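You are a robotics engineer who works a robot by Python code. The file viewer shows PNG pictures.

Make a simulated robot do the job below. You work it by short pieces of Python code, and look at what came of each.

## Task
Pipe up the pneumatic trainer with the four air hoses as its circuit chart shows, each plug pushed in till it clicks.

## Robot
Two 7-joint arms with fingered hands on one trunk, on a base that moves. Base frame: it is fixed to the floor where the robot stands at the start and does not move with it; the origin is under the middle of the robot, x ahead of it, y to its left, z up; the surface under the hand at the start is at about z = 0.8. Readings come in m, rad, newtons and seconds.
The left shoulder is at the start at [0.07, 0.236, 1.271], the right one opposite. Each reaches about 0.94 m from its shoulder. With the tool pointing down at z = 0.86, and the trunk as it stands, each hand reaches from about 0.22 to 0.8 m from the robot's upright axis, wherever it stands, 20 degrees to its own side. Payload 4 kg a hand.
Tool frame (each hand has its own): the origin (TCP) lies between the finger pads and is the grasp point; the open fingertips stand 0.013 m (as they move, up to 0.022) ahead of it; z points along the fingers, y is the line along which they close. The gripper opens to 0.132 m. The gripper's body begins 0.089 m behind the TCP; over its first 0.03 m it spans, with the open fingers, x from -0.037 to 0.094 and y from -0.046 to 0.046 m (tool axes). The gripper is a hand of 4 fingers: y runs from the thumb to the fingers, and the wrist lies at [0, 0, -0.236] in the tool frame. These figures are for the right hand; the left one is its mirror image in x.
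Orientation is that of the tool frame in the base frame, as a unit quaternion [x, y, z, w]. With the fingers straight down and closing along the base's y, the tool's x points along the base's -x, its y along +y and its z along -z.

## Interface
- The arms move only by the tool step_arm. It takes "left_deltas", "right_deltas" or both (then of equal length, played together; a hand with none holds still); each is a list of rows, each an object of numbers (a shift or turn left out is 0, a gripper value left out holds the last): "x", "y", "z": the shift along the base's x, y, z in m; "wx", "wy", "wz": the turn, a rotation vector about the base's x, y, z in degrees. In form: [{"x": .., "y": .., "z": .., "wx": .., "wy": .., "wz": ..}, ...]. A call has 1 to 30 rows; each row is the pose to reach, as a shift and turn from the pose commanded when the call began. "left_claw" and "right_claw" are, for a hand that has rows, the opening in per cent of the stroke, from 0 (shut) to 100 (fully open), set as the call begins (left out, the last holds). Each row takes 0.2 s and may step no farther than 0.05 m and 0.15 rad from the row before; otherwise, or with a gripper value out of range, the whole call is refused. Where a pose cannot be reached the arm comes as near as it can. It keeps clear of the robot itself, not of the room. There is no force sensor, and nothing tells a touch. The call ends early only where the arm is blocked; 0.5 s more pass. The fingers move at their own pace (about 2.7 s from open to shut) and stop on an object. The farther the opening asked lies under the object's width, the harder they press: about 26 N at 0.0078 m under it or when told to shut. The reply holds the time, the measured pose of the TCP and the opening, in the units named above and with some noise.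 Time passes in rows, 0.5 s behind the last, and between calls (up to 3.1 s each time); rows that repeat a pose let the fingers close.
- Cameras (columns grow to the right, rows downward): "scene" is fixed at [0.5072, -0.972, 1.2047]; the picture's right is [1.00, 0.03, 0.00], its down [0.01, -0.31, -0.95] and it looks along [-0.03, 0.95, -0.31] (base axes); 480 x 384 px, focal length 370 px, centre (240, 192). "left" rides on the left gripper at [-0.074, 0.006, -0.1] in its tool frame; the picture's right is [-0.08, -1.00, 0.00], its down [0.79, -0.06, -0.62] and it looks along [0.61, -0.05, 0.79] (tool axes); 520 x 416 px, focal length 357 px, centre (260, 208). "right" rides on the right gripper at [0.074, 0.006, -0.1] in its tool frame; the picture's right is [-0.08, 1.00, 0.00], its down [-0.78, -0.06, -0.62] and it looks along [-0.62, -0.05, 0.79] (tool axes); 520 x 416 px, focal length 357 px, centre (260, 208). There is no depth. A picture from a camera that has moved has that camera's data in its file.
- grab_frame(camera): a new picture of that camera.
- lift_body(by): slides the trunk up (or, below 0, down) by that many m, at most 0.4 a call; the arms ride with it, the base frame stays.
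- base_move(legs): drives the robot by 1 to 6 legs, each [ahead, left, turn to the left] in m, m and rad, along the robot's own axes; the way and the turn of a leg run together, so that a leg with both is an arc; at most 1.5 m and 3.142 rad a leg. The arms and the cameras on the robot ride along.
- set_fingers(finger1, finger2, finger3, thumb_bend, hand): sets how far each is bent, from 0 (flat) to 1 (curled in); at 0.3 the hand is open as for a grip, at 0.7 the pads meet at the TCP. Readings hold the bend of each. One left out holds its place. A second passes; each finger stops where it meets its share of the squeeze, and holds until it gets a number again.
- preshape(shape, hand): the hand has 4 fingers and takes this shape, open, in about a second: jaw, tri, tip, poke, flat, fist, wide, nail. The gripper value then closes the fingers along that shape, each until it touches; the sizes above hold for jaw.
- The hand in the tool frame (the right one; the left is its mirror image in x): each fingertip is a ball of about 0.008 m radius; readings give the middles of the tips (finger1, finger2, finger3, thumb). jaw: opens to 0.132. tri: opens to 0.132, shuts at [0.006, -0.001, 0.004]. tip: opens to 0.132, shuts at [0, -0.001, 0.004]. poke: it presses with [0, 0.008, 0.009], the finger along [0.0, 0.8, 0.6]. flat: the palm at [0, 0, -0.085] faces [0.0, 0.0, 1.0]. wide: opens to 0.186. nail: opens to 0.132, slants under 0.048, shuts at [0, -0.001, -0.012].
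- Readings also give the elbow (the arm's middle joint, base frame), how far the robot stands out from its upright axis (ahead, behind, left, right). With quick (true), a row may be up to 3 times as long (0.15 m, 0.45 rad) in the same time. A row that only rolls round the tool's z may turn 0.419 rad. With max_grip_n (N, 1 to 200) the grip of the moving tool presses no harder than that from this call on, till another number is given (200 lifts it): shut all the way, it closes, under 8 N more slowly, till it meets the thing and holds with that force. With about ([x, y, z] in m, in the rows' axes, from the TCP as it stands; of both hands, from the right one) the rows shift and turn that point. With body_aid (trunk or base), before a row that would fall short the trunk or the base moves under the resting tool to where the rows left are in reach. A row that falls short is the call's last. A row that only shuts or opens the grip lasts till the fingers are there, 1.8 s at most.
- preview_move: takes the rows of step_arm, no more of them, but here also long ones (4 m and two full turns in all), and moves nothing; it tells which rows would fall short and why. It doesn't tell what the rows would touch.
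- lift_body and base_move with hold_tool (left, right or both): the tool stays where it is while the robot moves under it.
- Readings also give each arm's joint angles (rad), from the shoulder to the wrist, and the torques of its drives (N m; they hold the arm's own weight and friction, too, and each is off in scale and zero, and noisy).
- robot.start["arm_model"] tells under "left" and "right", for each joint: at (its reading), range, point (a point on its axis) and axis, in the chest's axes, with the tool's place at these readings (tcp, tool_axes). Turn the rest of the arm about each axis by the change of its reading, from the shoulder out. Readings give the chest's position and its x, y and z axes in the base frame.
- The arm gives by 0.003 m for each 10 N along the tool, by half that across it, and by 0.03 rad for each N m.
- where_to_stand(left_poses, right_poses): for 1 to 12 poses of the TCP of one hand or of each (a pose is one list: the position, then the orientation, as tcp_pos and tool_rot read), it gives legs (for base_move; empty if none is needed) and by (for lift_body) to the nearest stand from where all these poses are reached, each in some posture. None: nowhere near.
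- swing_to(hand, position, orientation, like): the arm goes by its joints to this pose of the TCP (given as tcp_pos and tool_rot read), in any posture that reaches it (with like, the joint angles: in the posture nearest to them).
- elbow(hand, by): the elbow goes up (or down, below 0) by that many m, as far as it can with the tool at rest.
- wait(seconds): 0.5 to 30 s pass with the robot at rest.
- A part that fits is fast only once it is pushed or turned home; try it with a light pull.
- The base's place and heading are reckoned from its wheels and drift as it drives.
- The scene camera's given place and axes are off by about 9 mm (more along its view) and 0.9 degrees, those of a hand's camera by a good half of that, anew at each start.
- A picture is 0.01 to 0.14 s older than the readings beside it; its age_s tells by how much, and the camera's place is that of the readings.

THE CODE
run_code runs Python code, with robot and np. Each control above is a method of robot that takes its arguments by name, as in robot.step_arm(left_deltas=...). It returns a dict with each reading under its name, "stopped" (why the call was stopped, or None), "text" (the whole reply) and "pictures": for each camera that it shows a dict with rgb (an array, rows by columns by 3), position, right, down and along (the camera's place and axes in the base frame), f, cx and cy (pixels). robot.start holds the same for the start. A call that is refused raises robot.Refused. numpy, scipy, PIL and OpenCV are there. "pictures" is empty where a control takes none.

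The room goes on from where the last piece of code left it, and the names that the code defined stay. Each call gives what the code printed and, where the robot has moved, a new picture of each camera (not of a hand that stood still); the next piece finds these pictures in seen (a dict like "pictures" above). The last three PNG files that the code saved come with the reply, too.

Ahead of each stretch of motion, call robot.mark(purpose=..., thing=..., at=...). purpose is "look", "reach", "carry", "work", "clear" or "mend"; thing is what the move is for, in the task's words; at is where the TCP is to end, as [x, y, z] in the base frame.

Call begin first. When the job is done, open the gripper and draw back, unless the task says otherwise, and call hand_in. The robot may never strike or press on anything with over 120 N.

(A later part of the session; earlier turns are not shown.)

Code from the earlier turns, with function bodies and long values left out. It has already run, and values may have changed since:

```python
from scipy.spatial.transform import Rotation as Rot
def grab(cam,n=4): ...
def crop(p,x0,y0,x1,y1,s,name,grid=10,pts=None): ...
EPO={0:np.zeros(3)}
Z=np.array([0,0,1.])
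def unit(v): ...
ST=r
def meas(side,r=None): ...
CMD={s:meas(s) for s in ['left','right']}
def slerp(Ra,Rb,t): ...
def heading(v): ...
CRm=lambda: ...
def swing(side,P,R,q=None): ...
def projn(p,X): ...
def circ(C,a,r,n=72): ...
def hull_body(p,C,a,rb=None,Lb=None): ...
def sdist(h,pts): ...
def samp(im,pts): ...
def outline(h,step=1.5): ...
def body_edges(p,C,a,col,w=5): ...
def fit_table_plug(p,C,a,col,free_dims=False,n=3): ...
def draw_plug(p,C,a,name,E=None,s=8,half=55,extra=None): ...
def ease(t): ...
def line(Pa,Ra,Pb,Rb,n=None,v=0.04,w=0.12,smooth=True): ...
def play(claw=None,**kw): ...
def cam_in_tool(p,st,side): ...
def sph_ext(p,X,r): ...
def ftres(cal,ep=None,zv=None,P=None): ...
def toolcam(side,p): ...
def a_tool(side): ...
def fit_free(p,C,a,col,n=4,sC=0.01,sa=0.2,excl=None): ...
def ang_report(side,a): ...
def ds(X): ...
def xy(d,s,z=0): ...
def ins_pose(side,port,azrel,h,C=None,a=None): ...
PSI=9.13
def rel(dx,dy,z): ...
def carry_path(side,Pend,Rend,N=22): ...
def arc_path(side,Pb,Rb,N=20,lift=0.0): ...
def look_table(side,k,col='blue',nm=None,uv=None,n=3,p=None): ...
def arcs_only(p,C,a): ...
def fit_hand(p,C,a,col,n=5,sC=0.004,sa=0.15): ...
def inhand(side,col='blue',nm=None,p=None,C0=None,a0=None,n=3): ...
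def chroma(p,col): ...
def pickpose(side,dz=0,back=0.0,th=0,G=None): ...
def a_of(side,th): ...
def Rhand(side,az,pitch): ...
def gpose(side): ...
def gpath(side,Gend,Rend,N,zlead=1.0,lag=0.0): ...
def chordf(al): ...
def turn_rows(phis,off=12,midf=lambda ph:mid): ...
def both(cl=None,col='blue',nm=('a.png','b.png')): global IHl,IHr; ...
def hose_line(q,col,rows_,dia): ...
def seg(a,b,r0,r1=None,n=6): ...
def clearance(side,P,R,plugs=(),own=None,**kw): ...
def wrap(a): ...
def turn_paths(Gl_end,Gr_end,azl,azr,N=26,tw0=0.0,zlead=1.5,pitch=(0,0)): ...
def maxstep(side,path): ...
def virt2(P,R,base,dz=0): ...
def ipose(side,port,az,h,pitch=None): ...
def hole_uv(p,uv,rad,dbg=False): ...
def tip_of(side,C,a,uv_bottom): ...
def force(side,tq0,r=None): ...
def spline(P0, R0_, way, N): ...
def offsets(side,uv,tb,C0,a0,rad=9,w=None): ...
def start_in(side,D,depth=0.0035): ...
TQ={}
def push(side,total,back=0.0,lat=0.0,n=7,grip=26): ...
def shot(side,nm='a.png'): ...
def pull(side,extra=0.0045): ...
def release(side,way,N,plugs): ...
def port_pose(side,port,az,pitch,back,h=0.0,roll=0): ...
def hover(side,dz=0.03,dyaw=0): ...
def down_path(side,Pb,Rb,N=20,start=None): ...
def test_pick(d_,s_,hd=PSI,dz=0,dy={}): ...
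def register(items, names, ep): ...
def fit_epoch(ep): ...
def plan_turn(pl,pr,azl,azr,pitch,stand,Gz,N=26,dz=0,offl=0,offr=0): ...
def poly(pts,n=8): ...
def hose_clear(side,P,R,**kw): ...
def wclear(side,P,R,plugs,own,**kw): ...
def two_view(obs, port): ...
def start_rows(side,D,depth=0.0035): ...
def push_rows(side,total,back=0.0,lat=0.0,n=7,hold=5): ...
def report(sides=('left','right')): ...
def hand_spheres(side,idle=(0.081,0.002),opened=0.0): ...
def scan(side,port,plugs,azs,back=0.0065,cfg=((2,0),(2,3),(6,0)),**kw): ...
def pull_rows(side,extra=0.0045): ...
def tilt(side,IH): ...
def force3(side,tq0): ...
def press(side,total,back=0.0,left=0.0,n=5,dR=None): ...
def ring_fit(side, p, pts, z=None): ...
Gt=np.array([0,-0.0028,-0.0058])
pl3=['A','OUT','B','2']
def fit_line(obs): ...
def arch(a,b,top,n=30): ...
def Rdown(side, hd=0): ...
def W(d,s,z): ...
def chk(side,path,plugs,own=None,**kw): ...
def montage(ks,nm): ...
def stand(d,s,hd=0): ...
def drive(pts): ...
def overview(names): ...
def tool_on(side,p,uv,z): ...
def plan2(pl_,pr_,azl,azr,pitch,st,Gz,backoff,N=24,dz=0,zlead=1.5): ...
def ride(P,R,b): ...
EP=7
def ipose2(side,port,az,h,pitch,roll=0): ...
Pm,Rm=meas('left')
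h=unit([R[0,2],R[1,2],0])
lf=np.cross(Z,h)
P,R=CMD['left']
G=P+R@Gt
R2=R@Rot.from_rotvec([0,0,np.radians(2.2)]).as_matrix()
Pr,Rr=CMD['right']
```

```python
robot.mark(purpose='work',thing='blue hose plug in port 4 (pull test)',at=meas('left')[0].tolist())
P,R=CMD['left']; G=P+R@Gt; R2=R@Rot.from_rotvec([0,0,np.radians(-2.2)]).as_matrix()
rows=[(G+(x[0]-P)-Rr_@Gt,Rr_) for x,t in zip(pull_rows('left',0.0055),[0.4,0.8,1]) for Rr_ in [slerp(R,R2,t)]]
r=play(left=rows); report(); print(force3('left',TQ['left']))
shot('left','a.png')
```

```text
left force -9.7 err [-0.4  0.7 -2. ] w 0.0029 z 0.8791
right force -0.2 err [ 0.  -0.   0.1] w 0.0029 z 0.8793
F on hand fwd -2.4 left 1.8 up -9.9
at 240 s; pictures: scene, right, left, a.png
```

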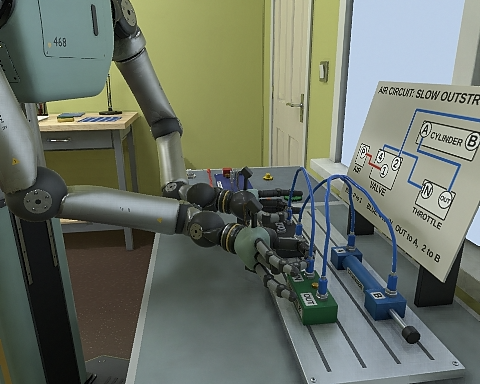

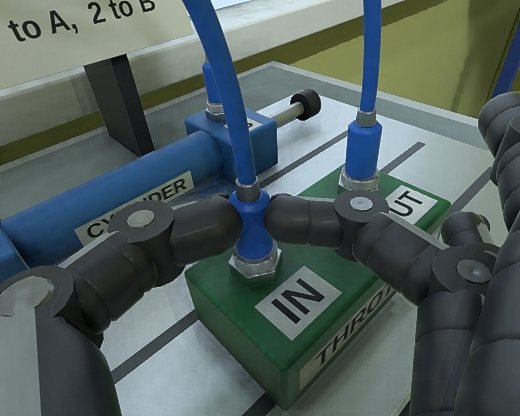

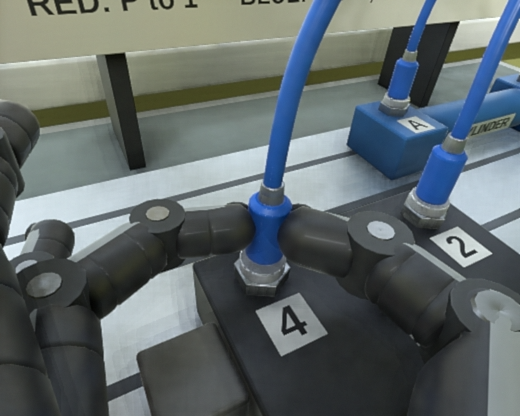

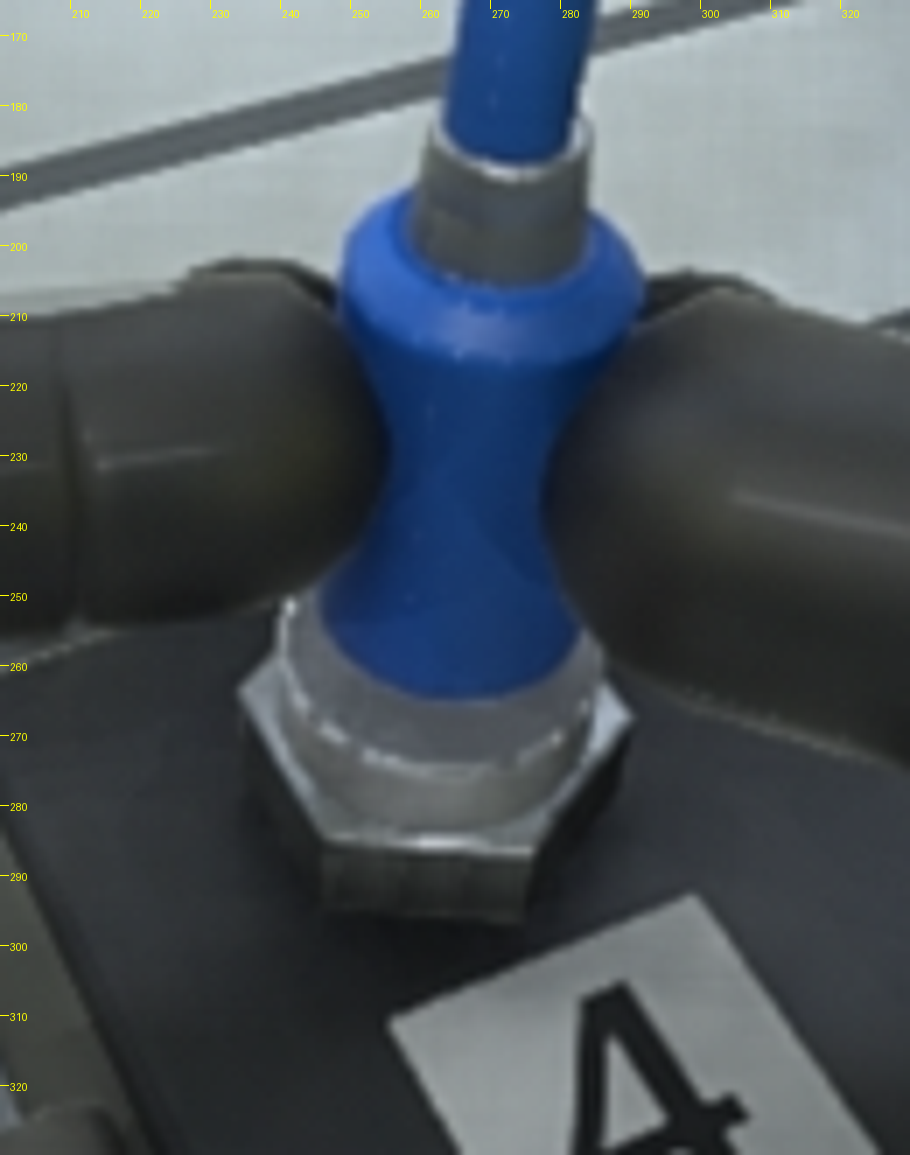

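```python
P,R=CMD['left']; Pr,Rr=CMD['right']; Pn=P+Z*0.0115
robot.mark(purpose='mend',thing='blue hose plug in port 4',at=Pn.tolist())
r=play(claw={'left':21,'right':21},left=[(P-Z*0.003,R)]*3+[(P+Z*0.003,R),(P+Z*0.009,R),(Pn,R)],right=[(Pr,Rr)]*6,max_grip_n=8); report()
print(ST['left_fingertips'])
pl=grab('left',5); crop(pl,205,185,325,335,7,'a.png'); pr=grab('right',5); crop(pr,195,165,315,315,7,'b.png')
```

```text
left force 0.0 err [-0.5 -0.1  0.9] w 0.0281 z 0.8935
right force 0.5 err [ 0.5 -0.4  0.3] w 0.0285 z 0.8795
[[-0.0231, 0.1008, -0.011], [0.0002, 0.0217, -0.0093], [0.0238, 0.1019, -0.012], [-0.0002, -0.0239, -0.0132]]
at 242 s; pictures: scene, right, left, a.png, b.png
```

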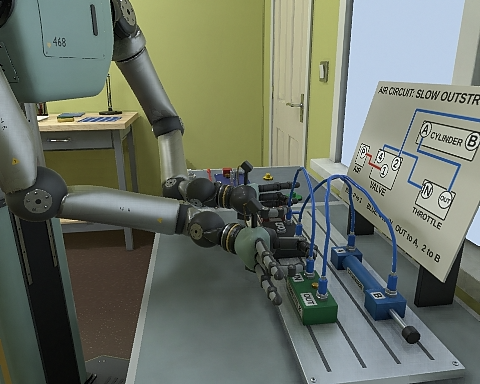

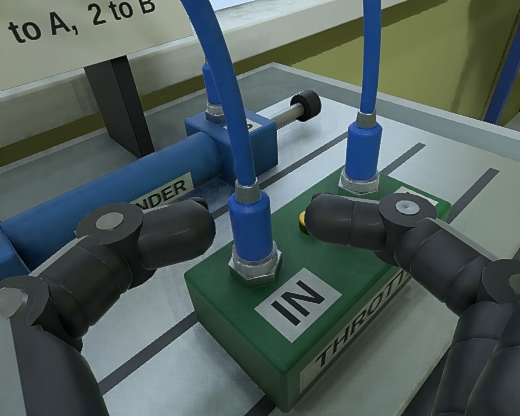

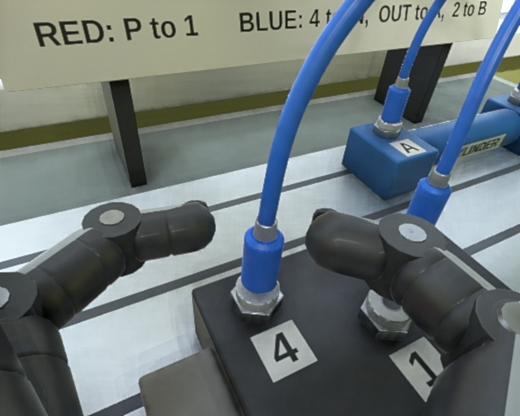

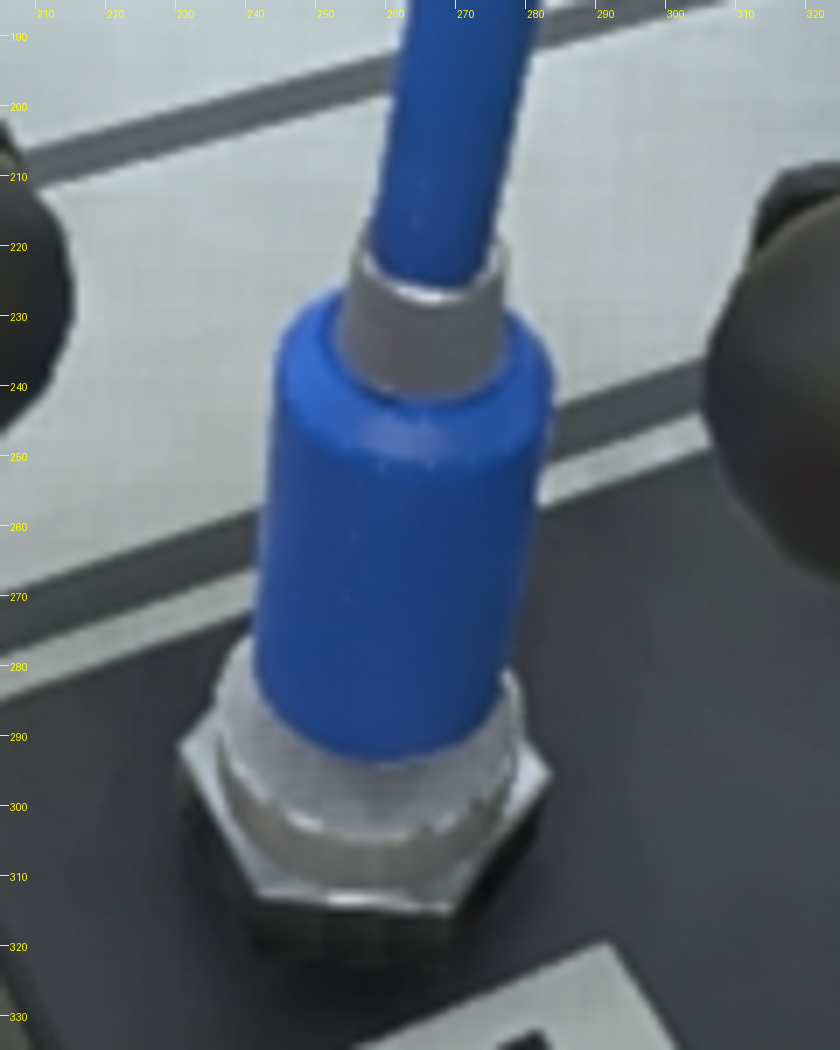

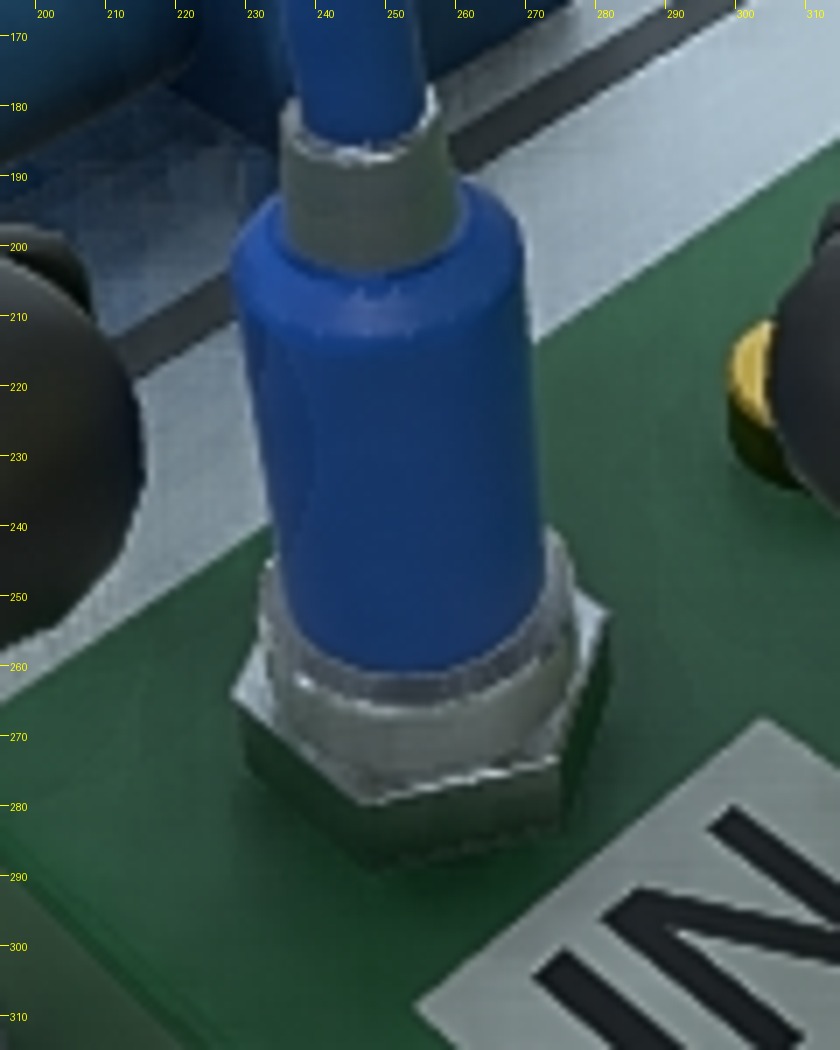

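```python
q=toolcam('left',pl); Ct,at,E,e=fit_free(q,np.array([0.017,-0.002,-0.005]),a_of('left',3),'blue'); print(Ct,ang_report('left',at),e); tilt('left',(Ct,at))
draw_plug(q,Ct,at,'a.png',E,s=6,half=60)
Pm,Rm=meas('left'); H,res=ring_fit('left',pl,[(235.8,287),(237.5,295),(243,301),(252,304.3),(262,304.8),(271,301.5),(277.5,295),(279.5,287)])
print(H,res.round(4),'tool',Rm.T@(H-Pm),'C above port',(Pm+Rm@Ct-H).round(4))
print('ferrule tool',Ct-at*(Ct[0]/at[0]))
```

```text
[ 0.0179 -0.0022 -0.0063] lean 1.7 side 0.5 0.1812070600101947
pitch 2.9 roll 0.9 stem fwd -1.2 left 1.4
[ 0.59   -0.1459  0.8609] [-0.      0.0002  0.0002 -0.0001 -0.0001 -0.0001  0.0001  0.0002] tool [ 0.0329 -0.0018 -0.0063] C above port [ 0.0005 -0.0009  0.015 ]
ferrule tool [ 0.     -0.0024 -0.0068]
at 242 s; pictures: a.png
```

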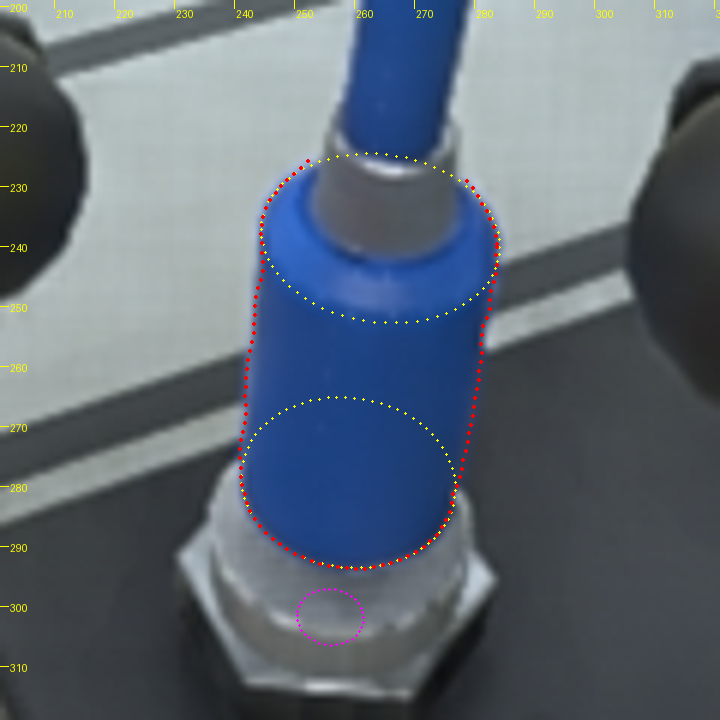

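```python
P,R=CMD['left']; Pn=P+R@np.array([0.001,0.0008,-0.0022])
r=play(claw={'left':0},left=[(Pn,R)]*5,max_grip_n=12); report(['left']); print(r['left_fingertips'])
robot.mark(purpose='work',thing='blue hose plug into port 4',at=(Pn-Z*0.004).tolist())
rows=[(Pn-Z*0.002*t,R) for t in [0.25,0.5,0.75,1]]+[(Pn-Z*(0.002+0.0115*(i+1)/5),R) for i in range(5)]
r=play(left=rows,max_grip_n=26); report(['left']); print(force3('left',TQ['left']))
shot('left','a.png')
```

```text
left force 1.6 err [-0.3  0.3 -0.5] w 0.0054 z 0.8912
[[-0.0231, 0.1008, -0.011], [0.0, 0.0086, -0.0111], [0.0225, 0.1008, -0.0104], [0.0002, -0.0164, -0.0115]]
left force 21.1 err [-3.3 -1.8 12. ] w 0.0001 z 0.8902
F on hand fwd 1.8 left -6.7 up 22.5
at 246 s; pictures: scene, left, a.png
```

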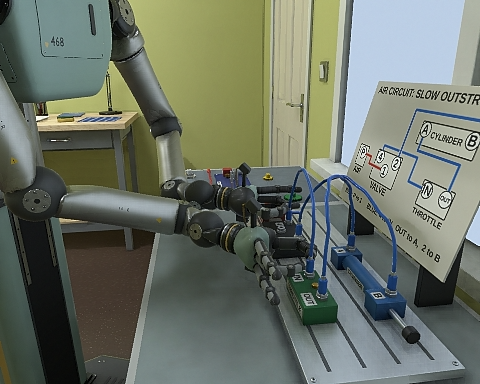

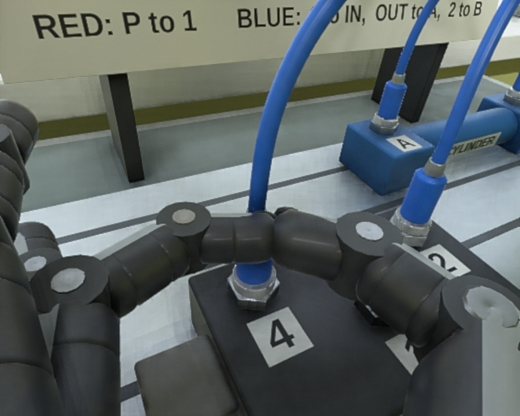

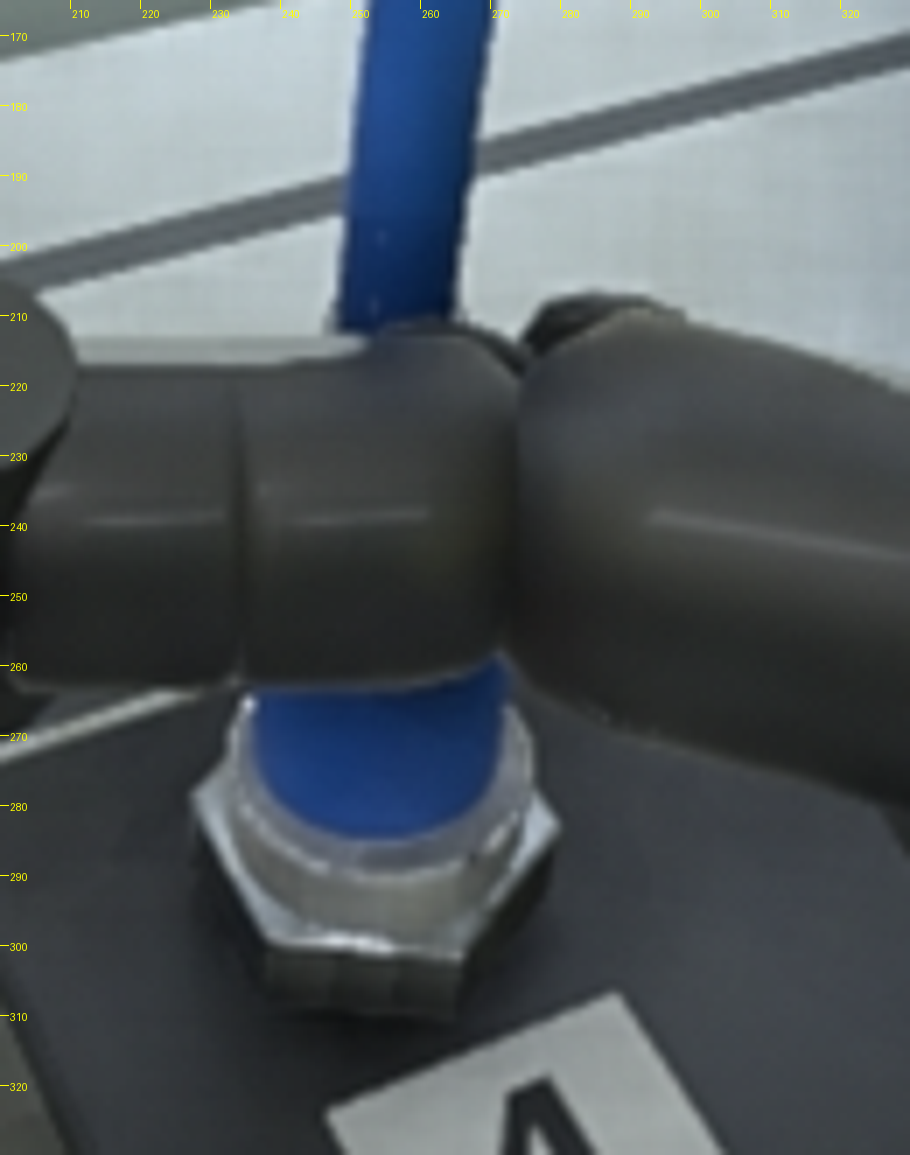

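```python
P,R=CMD['left']
r=play(left=[(P+Z*0.007,R),(P+Z*0.0125,R)])
Pn=H*[1,1,0]+Z*0.8795-R@np.array([0,-0.0028,-0.0062]); P1=CMD['left'][0]
robot.mark(purpose='reach',thing='blue hose plug in port 4',at=Pn.tolist())
r=play(claw={'left':19},left=[(P1,R)]*3+[(P1+(Pn-P1)*np.array([a,a,b]),R) for a,b in [(0.6,0.2),(1,0.6),(1,1)]],max_grip_n=8); report(['left']); print(r['left_fingertips'])
pl=grab('left',5); crop(pl,205,165,325,315,7,'a.png')
q=toolcam('left',pl); Ct,at,E,e=fit_free(q,np.array([0.007,-0.0028,-0.006]),a_of('left',3),'blue'); print(Ct,ang_report('left',at),e)
```

```text
left force 0.3 err [-0.5  0.5  1.5] w 0.0246 z 0.8807
[[-0.0234, 0.1026, -0.0117], [-0.0003, 0.0194, -0.0115], [0.0235, 0.1028, -0.011], [0.0003, -0.0218, -0.0125]]
[ 0.0071 -0.0032 -0.0036] lean 1.5 side -0.9 0.1872899813791662
at 249 s; pictures: scene, left, a.png
```

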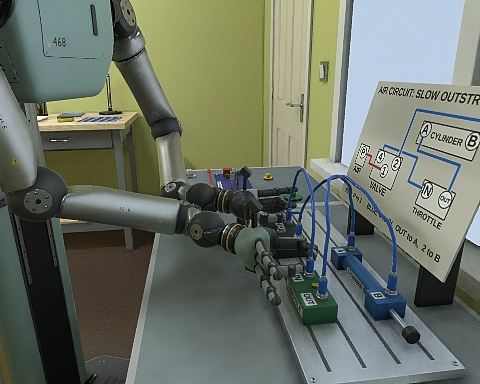

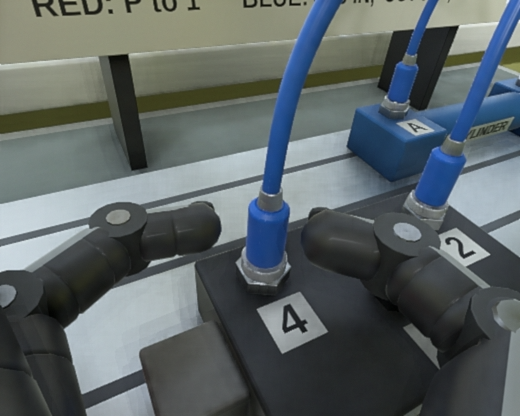

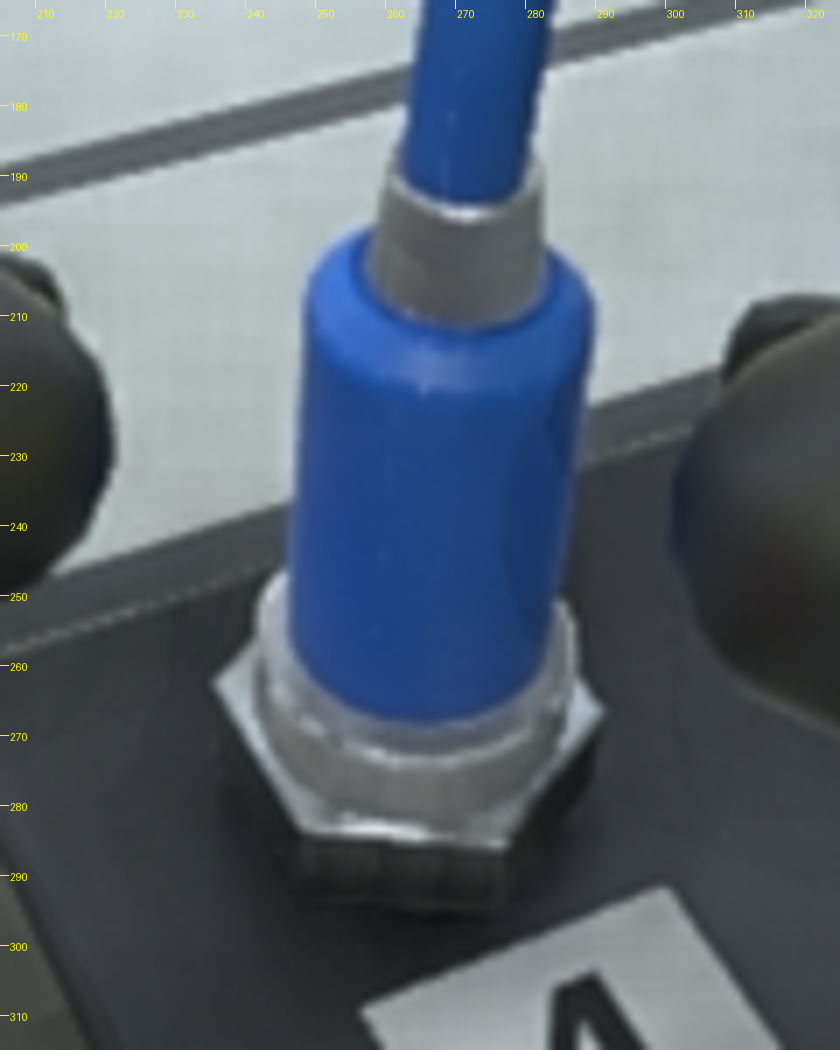

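```python
P,R=CMD['left']; Pn=P+R@np.array([0.001,0,0.002])
robot.mark(purpose='work',thing='blue hose plug in port 4 (pull test)',at=Pn.tolist())
r=play(claw={'left':0},left=[(Pn,R)]*7+[(Pn+Z*z,R) for z in [0.003,0.006,0.007]],max_grip_n=22); report(['left']); print(force3('left',TQ['left']))
shot('left','a.png')
```

```text
left force -8.3 err [ 0.6 -0.1 -2.6] w 0.0036 z 0.8825
F on hand fwd -3.0 left 0.7 up -8.2
at 252 s; pictures: scene, left, a.png
```

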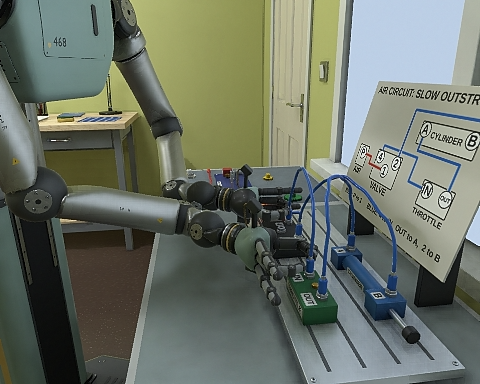

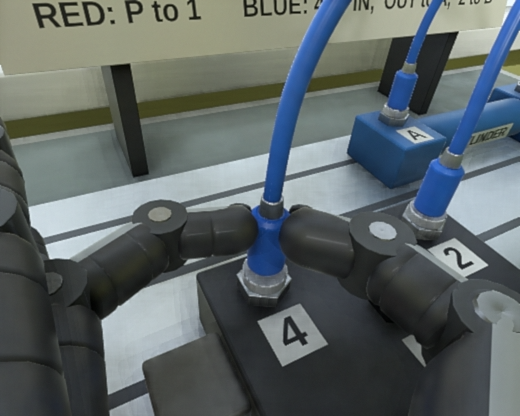

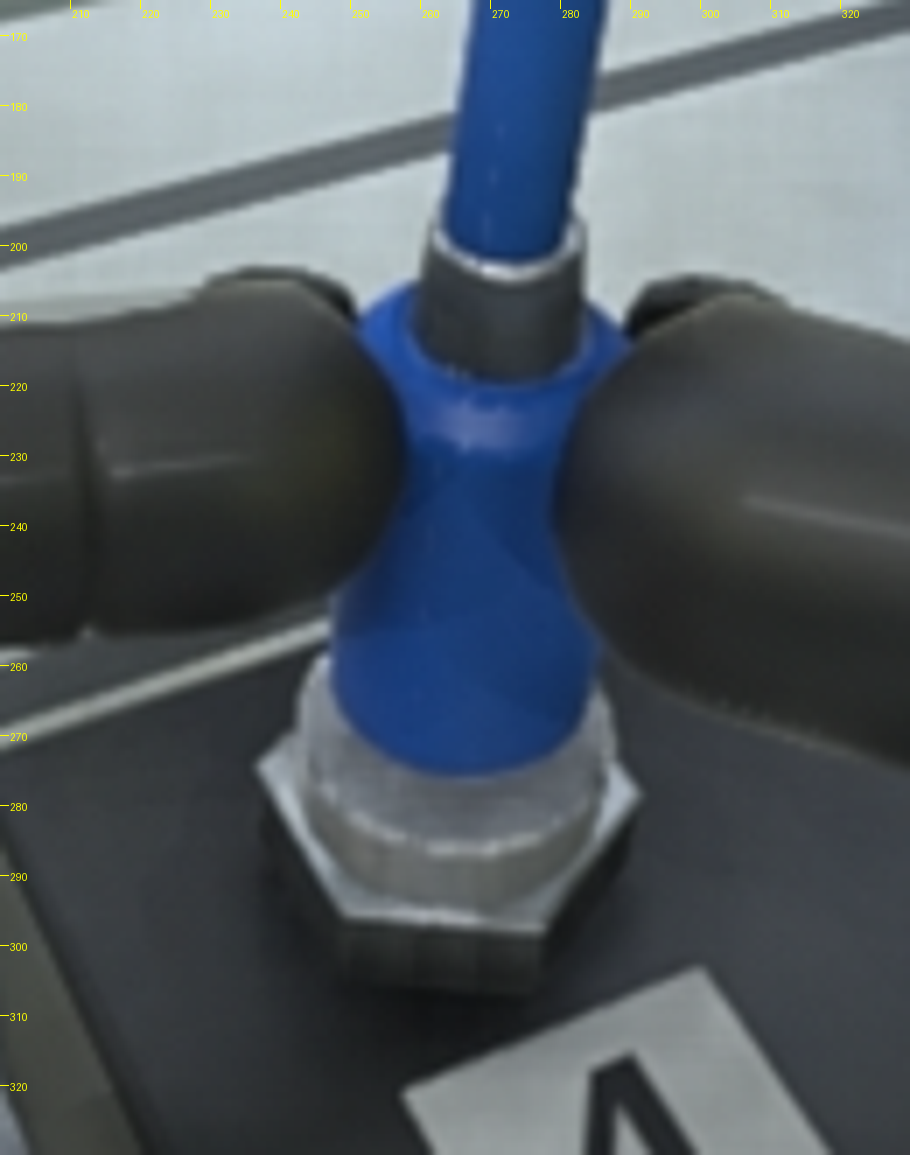

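```python
P,R=CMD['left']; Pn=P-Z*0.0055
robot.mark(purpose='mend',thing='blue hose plug in port 4',at=Pn.tolist())
r=play(claw={'left':16},left=[(P-Z*0.003,R),(P-Z*0.004,R),(Pn,R)],max_grip_n=8); print(r['left_fingertips'])
pl=grab('left',4); crop(pl,205,165,325,315,7,'a.png')
q=toolcam('left',pl); Ct,at,E,e=fit_free(q,np.array([0.005,-0.0028,-0.006]),a_of('left',3),'blue'); print(Ct,ang_report('left',at),e); report(['left'])
```

```text
[[-0.0227, 0.0953, -0.0056], [0.0, 0.0186, -0.0105], [0.0226, 0.0936, -0.0052], [-0.0007, -0.0237, -0.0133]]
[ 0.0052 -0.0036 -0.0055] lean -0.0 side -0.9 0.18614121598739075
left force 0.5 err [ 0.   1.  -0.1] w 0.0214 z 0.8795
at 253 s; pictures: scene, left, a.png
```

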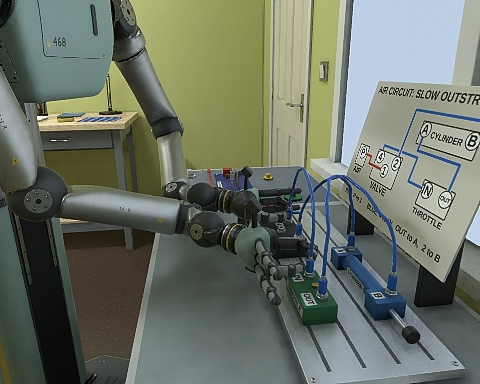

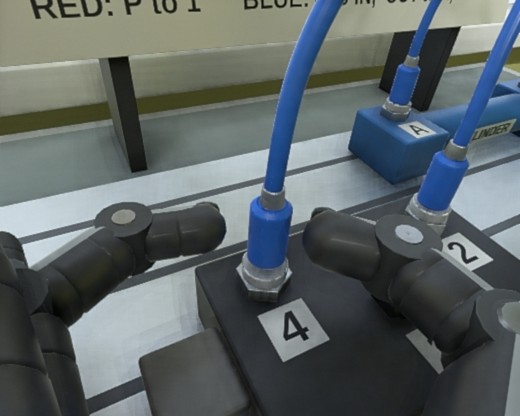

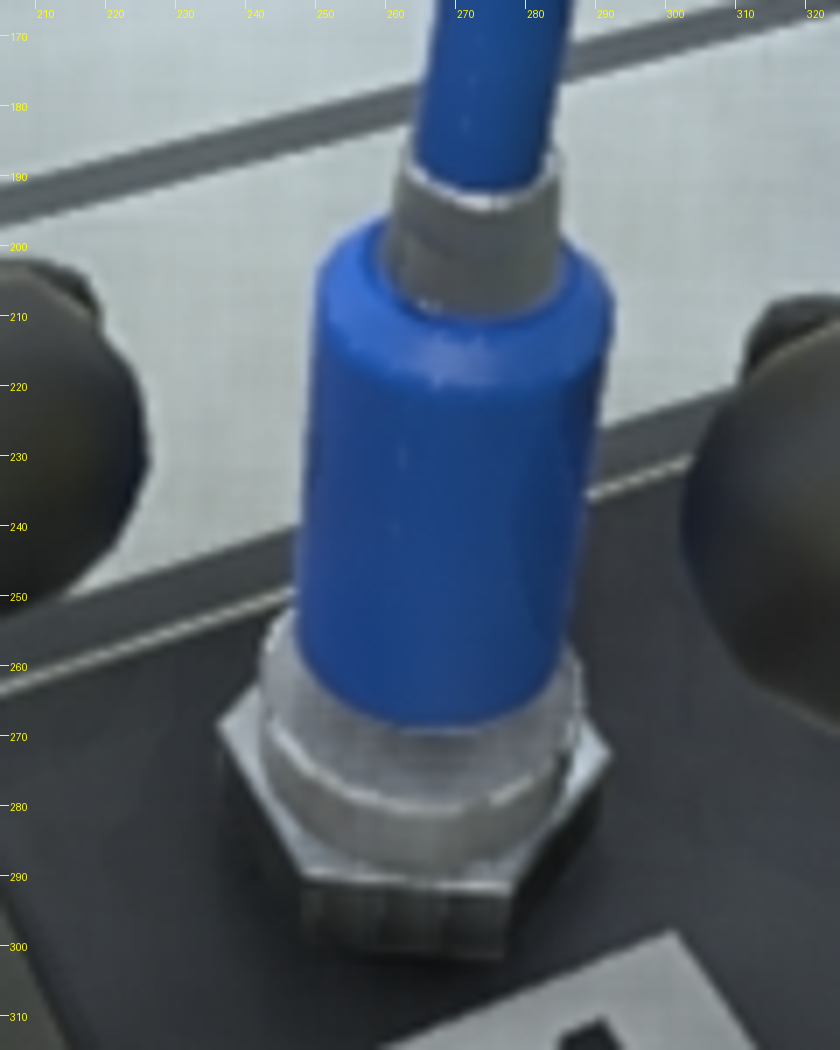

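```python
P,R=CMD['left']; Pn=P+R@np.array([-0.0008,-0.0004,0.0005])
robot.mark(purpose='mend',thing='blue hose plug in port 4',at=(Pn+Z*0.016).tolist())
r=play(claw={'left':0},left=[(Pn,R)]*8+[(Pn+Z*z,R) for z in [0.003,0.006,0.008,0.010]],max_grip_n=26); report(['left']); print(force3('left',TQ['left']))
shot('left','a.png')
```

```text
left force 0.2 err [-0.6  1.2  1. ] w 0.0045 z 0.8914
F on hand fwd 0.6 left -0.1 up 0.2
at 256 s; pictures: scene, left, a.png
```

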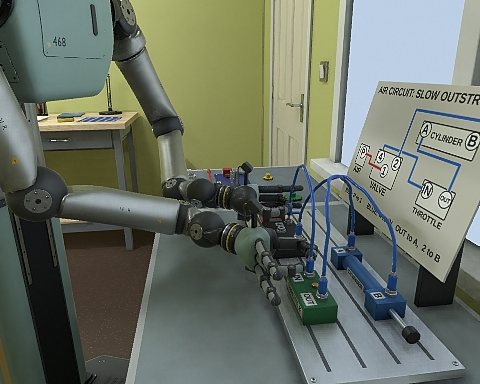

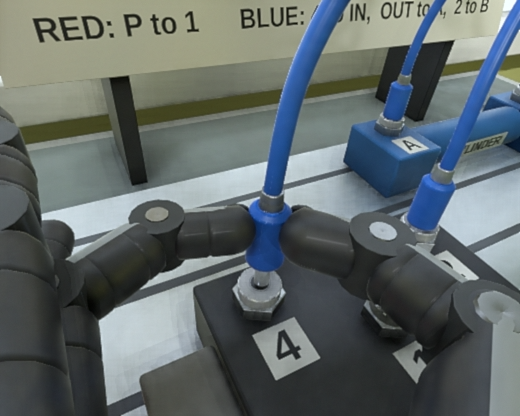

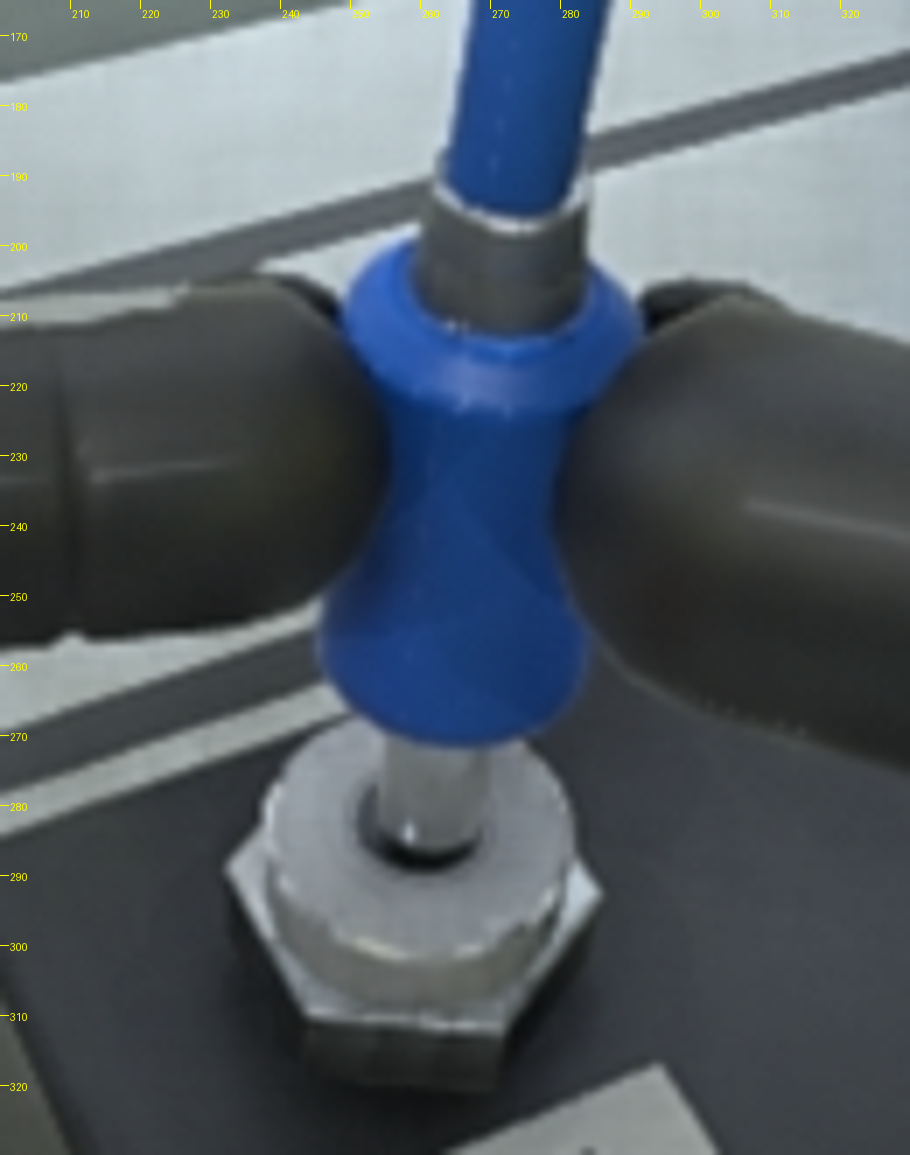

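```python
IHl=inhand('left','blue',None,C0=np.array([0.0065,-0.003,-0.006]),a0=a_of('left',2),n=5); tilt('left',IHl)
P,R=CMD['left']; R2=Rhand('left',PSI-27-np.degrees(EPO[EP][2]),2.3)@Rot.from_rotvec([0,0,np.radians(0.7)]).as_matrix(); T=IHl[0]+IHl[1]*0.02535
Pn=P+R@T+Z*0.011-R2@T
robot.mark(purpose='mend',thing='blue hose plug in port 4',at=Pn.tolist())
r=play(left=[(P+Z*0.004,R),(P+Z*0.008,slerp(R,R2,0.5)),(Pn,R2)]); report(['left'])
IHl=inhand('left','blue',None,C0=IHl[0],a0=IHl[1],n=5); tilt('left',IHl)
crop(IHl[2],200,185,330,365,6,'a.png')
```

```text
left C [ 0.0057 -0.0032 -0.0064] lean 2.5 side -0.6 res 0.15 49 px [267.5 235.2] tip px [262.1 281.9]
pitch 2.9 roll 0.9 stem fwd -0.5 left 0.4
left force 0.1 err [-0.5  0.2  0.6] w 0.0045 z 0.9021
left C [ 0.005  -0.0031 -0.0073] lean 4.2 side -0.3 res 0.16 49 px [267.3 235.2] tip px [261.6 280.7]
pitch 2.6 roll 0.7 stem fwd 1.7 left 0.4
at 257 s; pictures: scene, left, a.png
```

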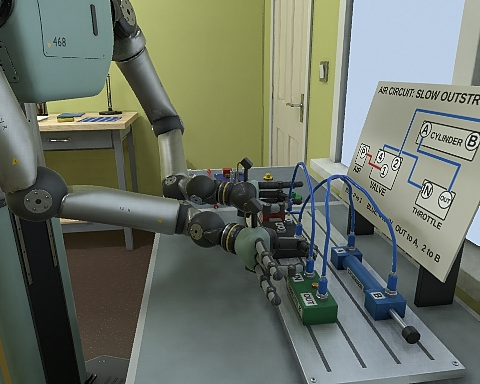

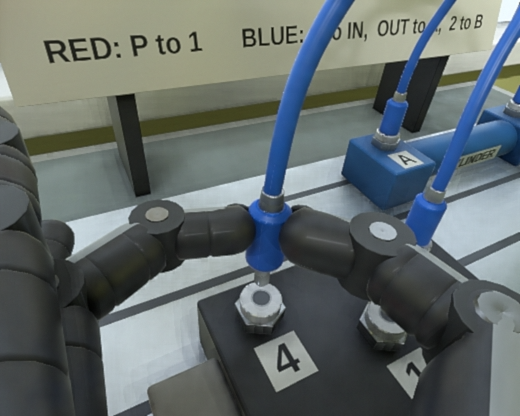

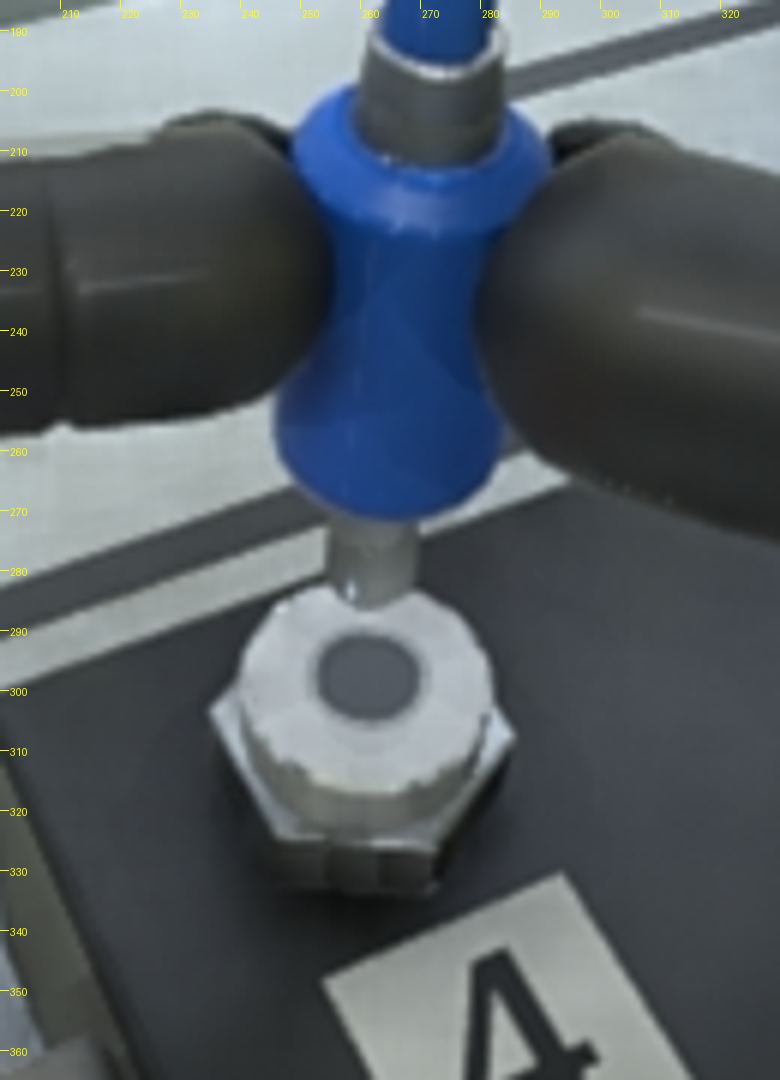

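```python
Dl=offsets('left',(261.3,297.8),(261.3,286.5),np.array([0.0058,-0.0031,-0.0062]),a_of('left',2.5))
robot.mark(purpose='work',thing='blue hose plug into port 4',at=(CMD['left'][0]+Dl-Z*0.0145).tolist())
TQ['left']=np.array(ST['left_joint torques'])
r=play(left=start_rows('left',Dl)); report(['left']); print(force3('left',TQ['left']))
shot('left','a.png'); IH1=inhand('left','blue',None,C0=IHl[0],a0=IHl[1],n=5); tilt('left',IH1)
```

```text
left hole px [261.3 297.8 223.3] ring px expected 41.6 tip [ 0.0312 -0.0032 -0.0052] model [ 0.0311 -0.0031 -0.0051] hole-tip [-0.7 -0.5 -9.5]
left force 1.4 err [-1.   0.3  1.1] w 0.0045 z 0.8895
F on hand fwd 1.7 left 0.6 up 1.1
left C [ 0.0055 -0.0031 -0.0065] lean 2.7 side -0.3 res 0.06 49 px [267.2 234.8] tip px [261.6 281.5]
pitch 2.4 roll 0.8 stem fwd 0.3 left 0.4
at 258 s; pictures: scene, left, a.png
```

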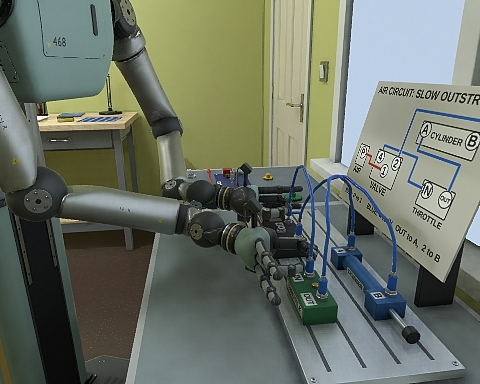

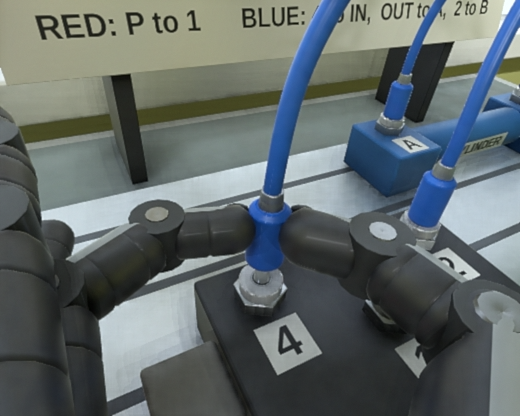

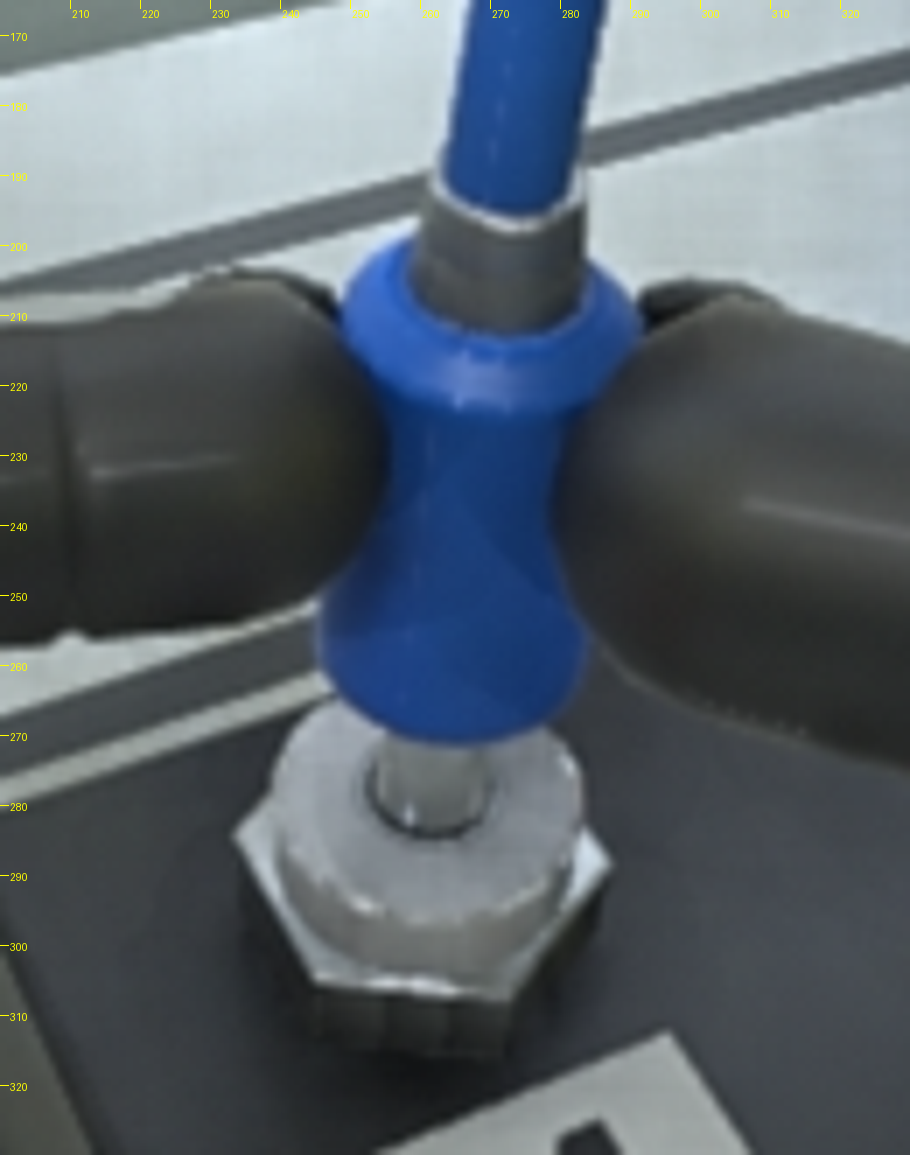

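```python
r=play(left=push_rows('left',0.0195,back=-0.0007,hold=1),max_grip_n=26); report(['left']); print(force3('left',TQ['left']))
shot('left','a.png')
```

```text
left force 17.2 err [0.4 0.3 8.6] w 0.0046 z 0.8775
F on hand fwd 2.1 left -2.0 up 17.5
at 260 s; pictures: scene, left, a.png
```

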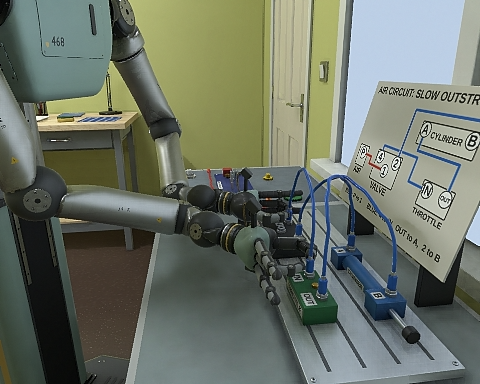

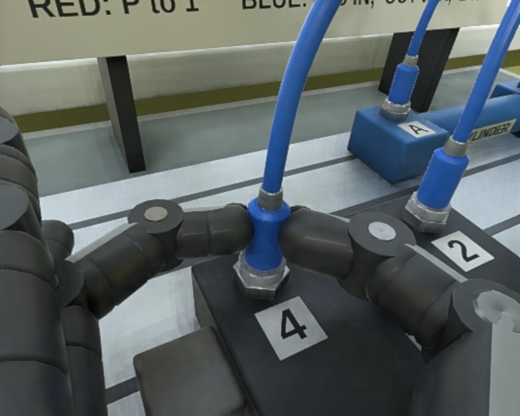

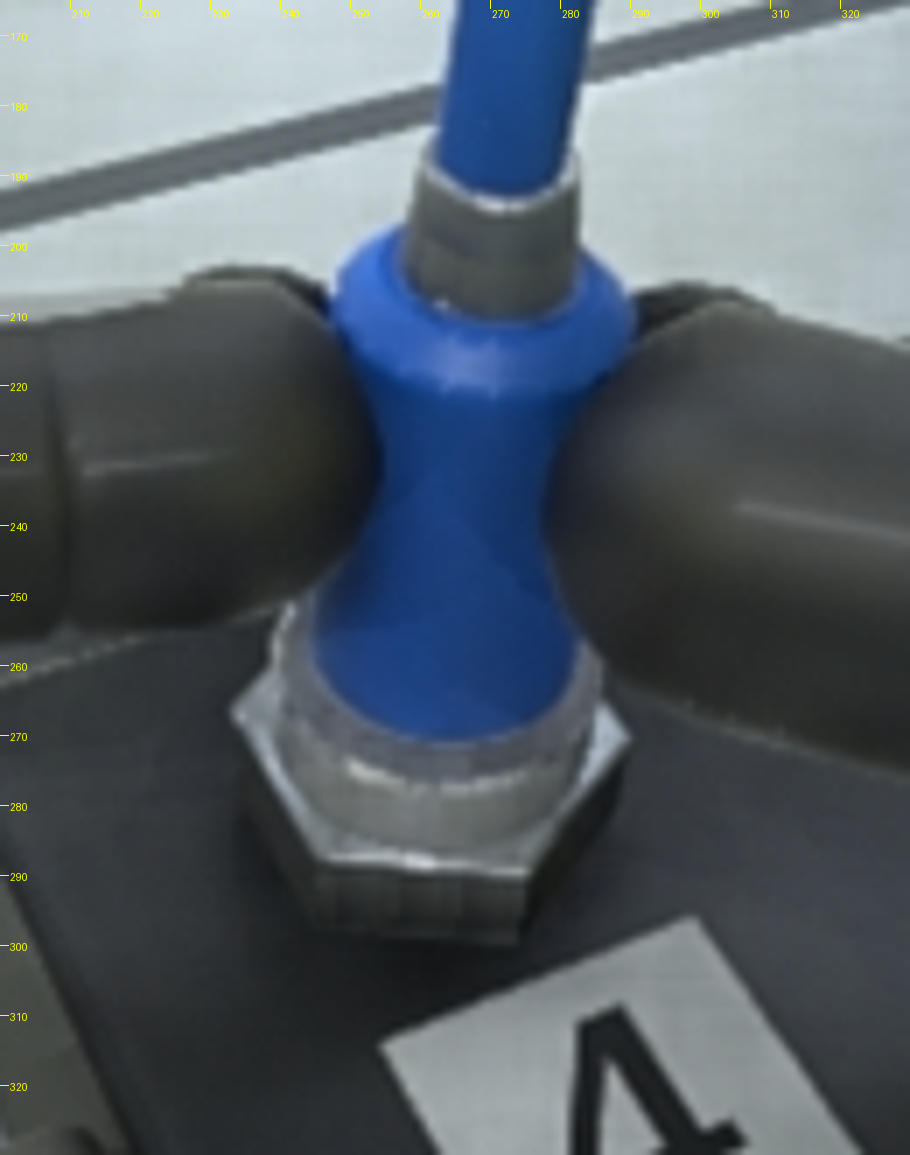

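```python
r=press('left',0.004,back=0.0007,n=3)
shot('left','a.png')
```

```text
left force 22.9 err [ 1.   0.1 12.3] w 0.0046 z 0.8772
F on hand fwd 6.1 left -2.6 up 23.0 [0.19, 0.74, 0.27, 0.9] [[-0.0228, 0.0842, 0.0017], [-0.0003, 0.0099, -0.0099], [0.0225, 0.078, 0.0031], [0.0005, -0.0156, -0.0142]]
at 261 s; pictures: scene, left, a.png
```

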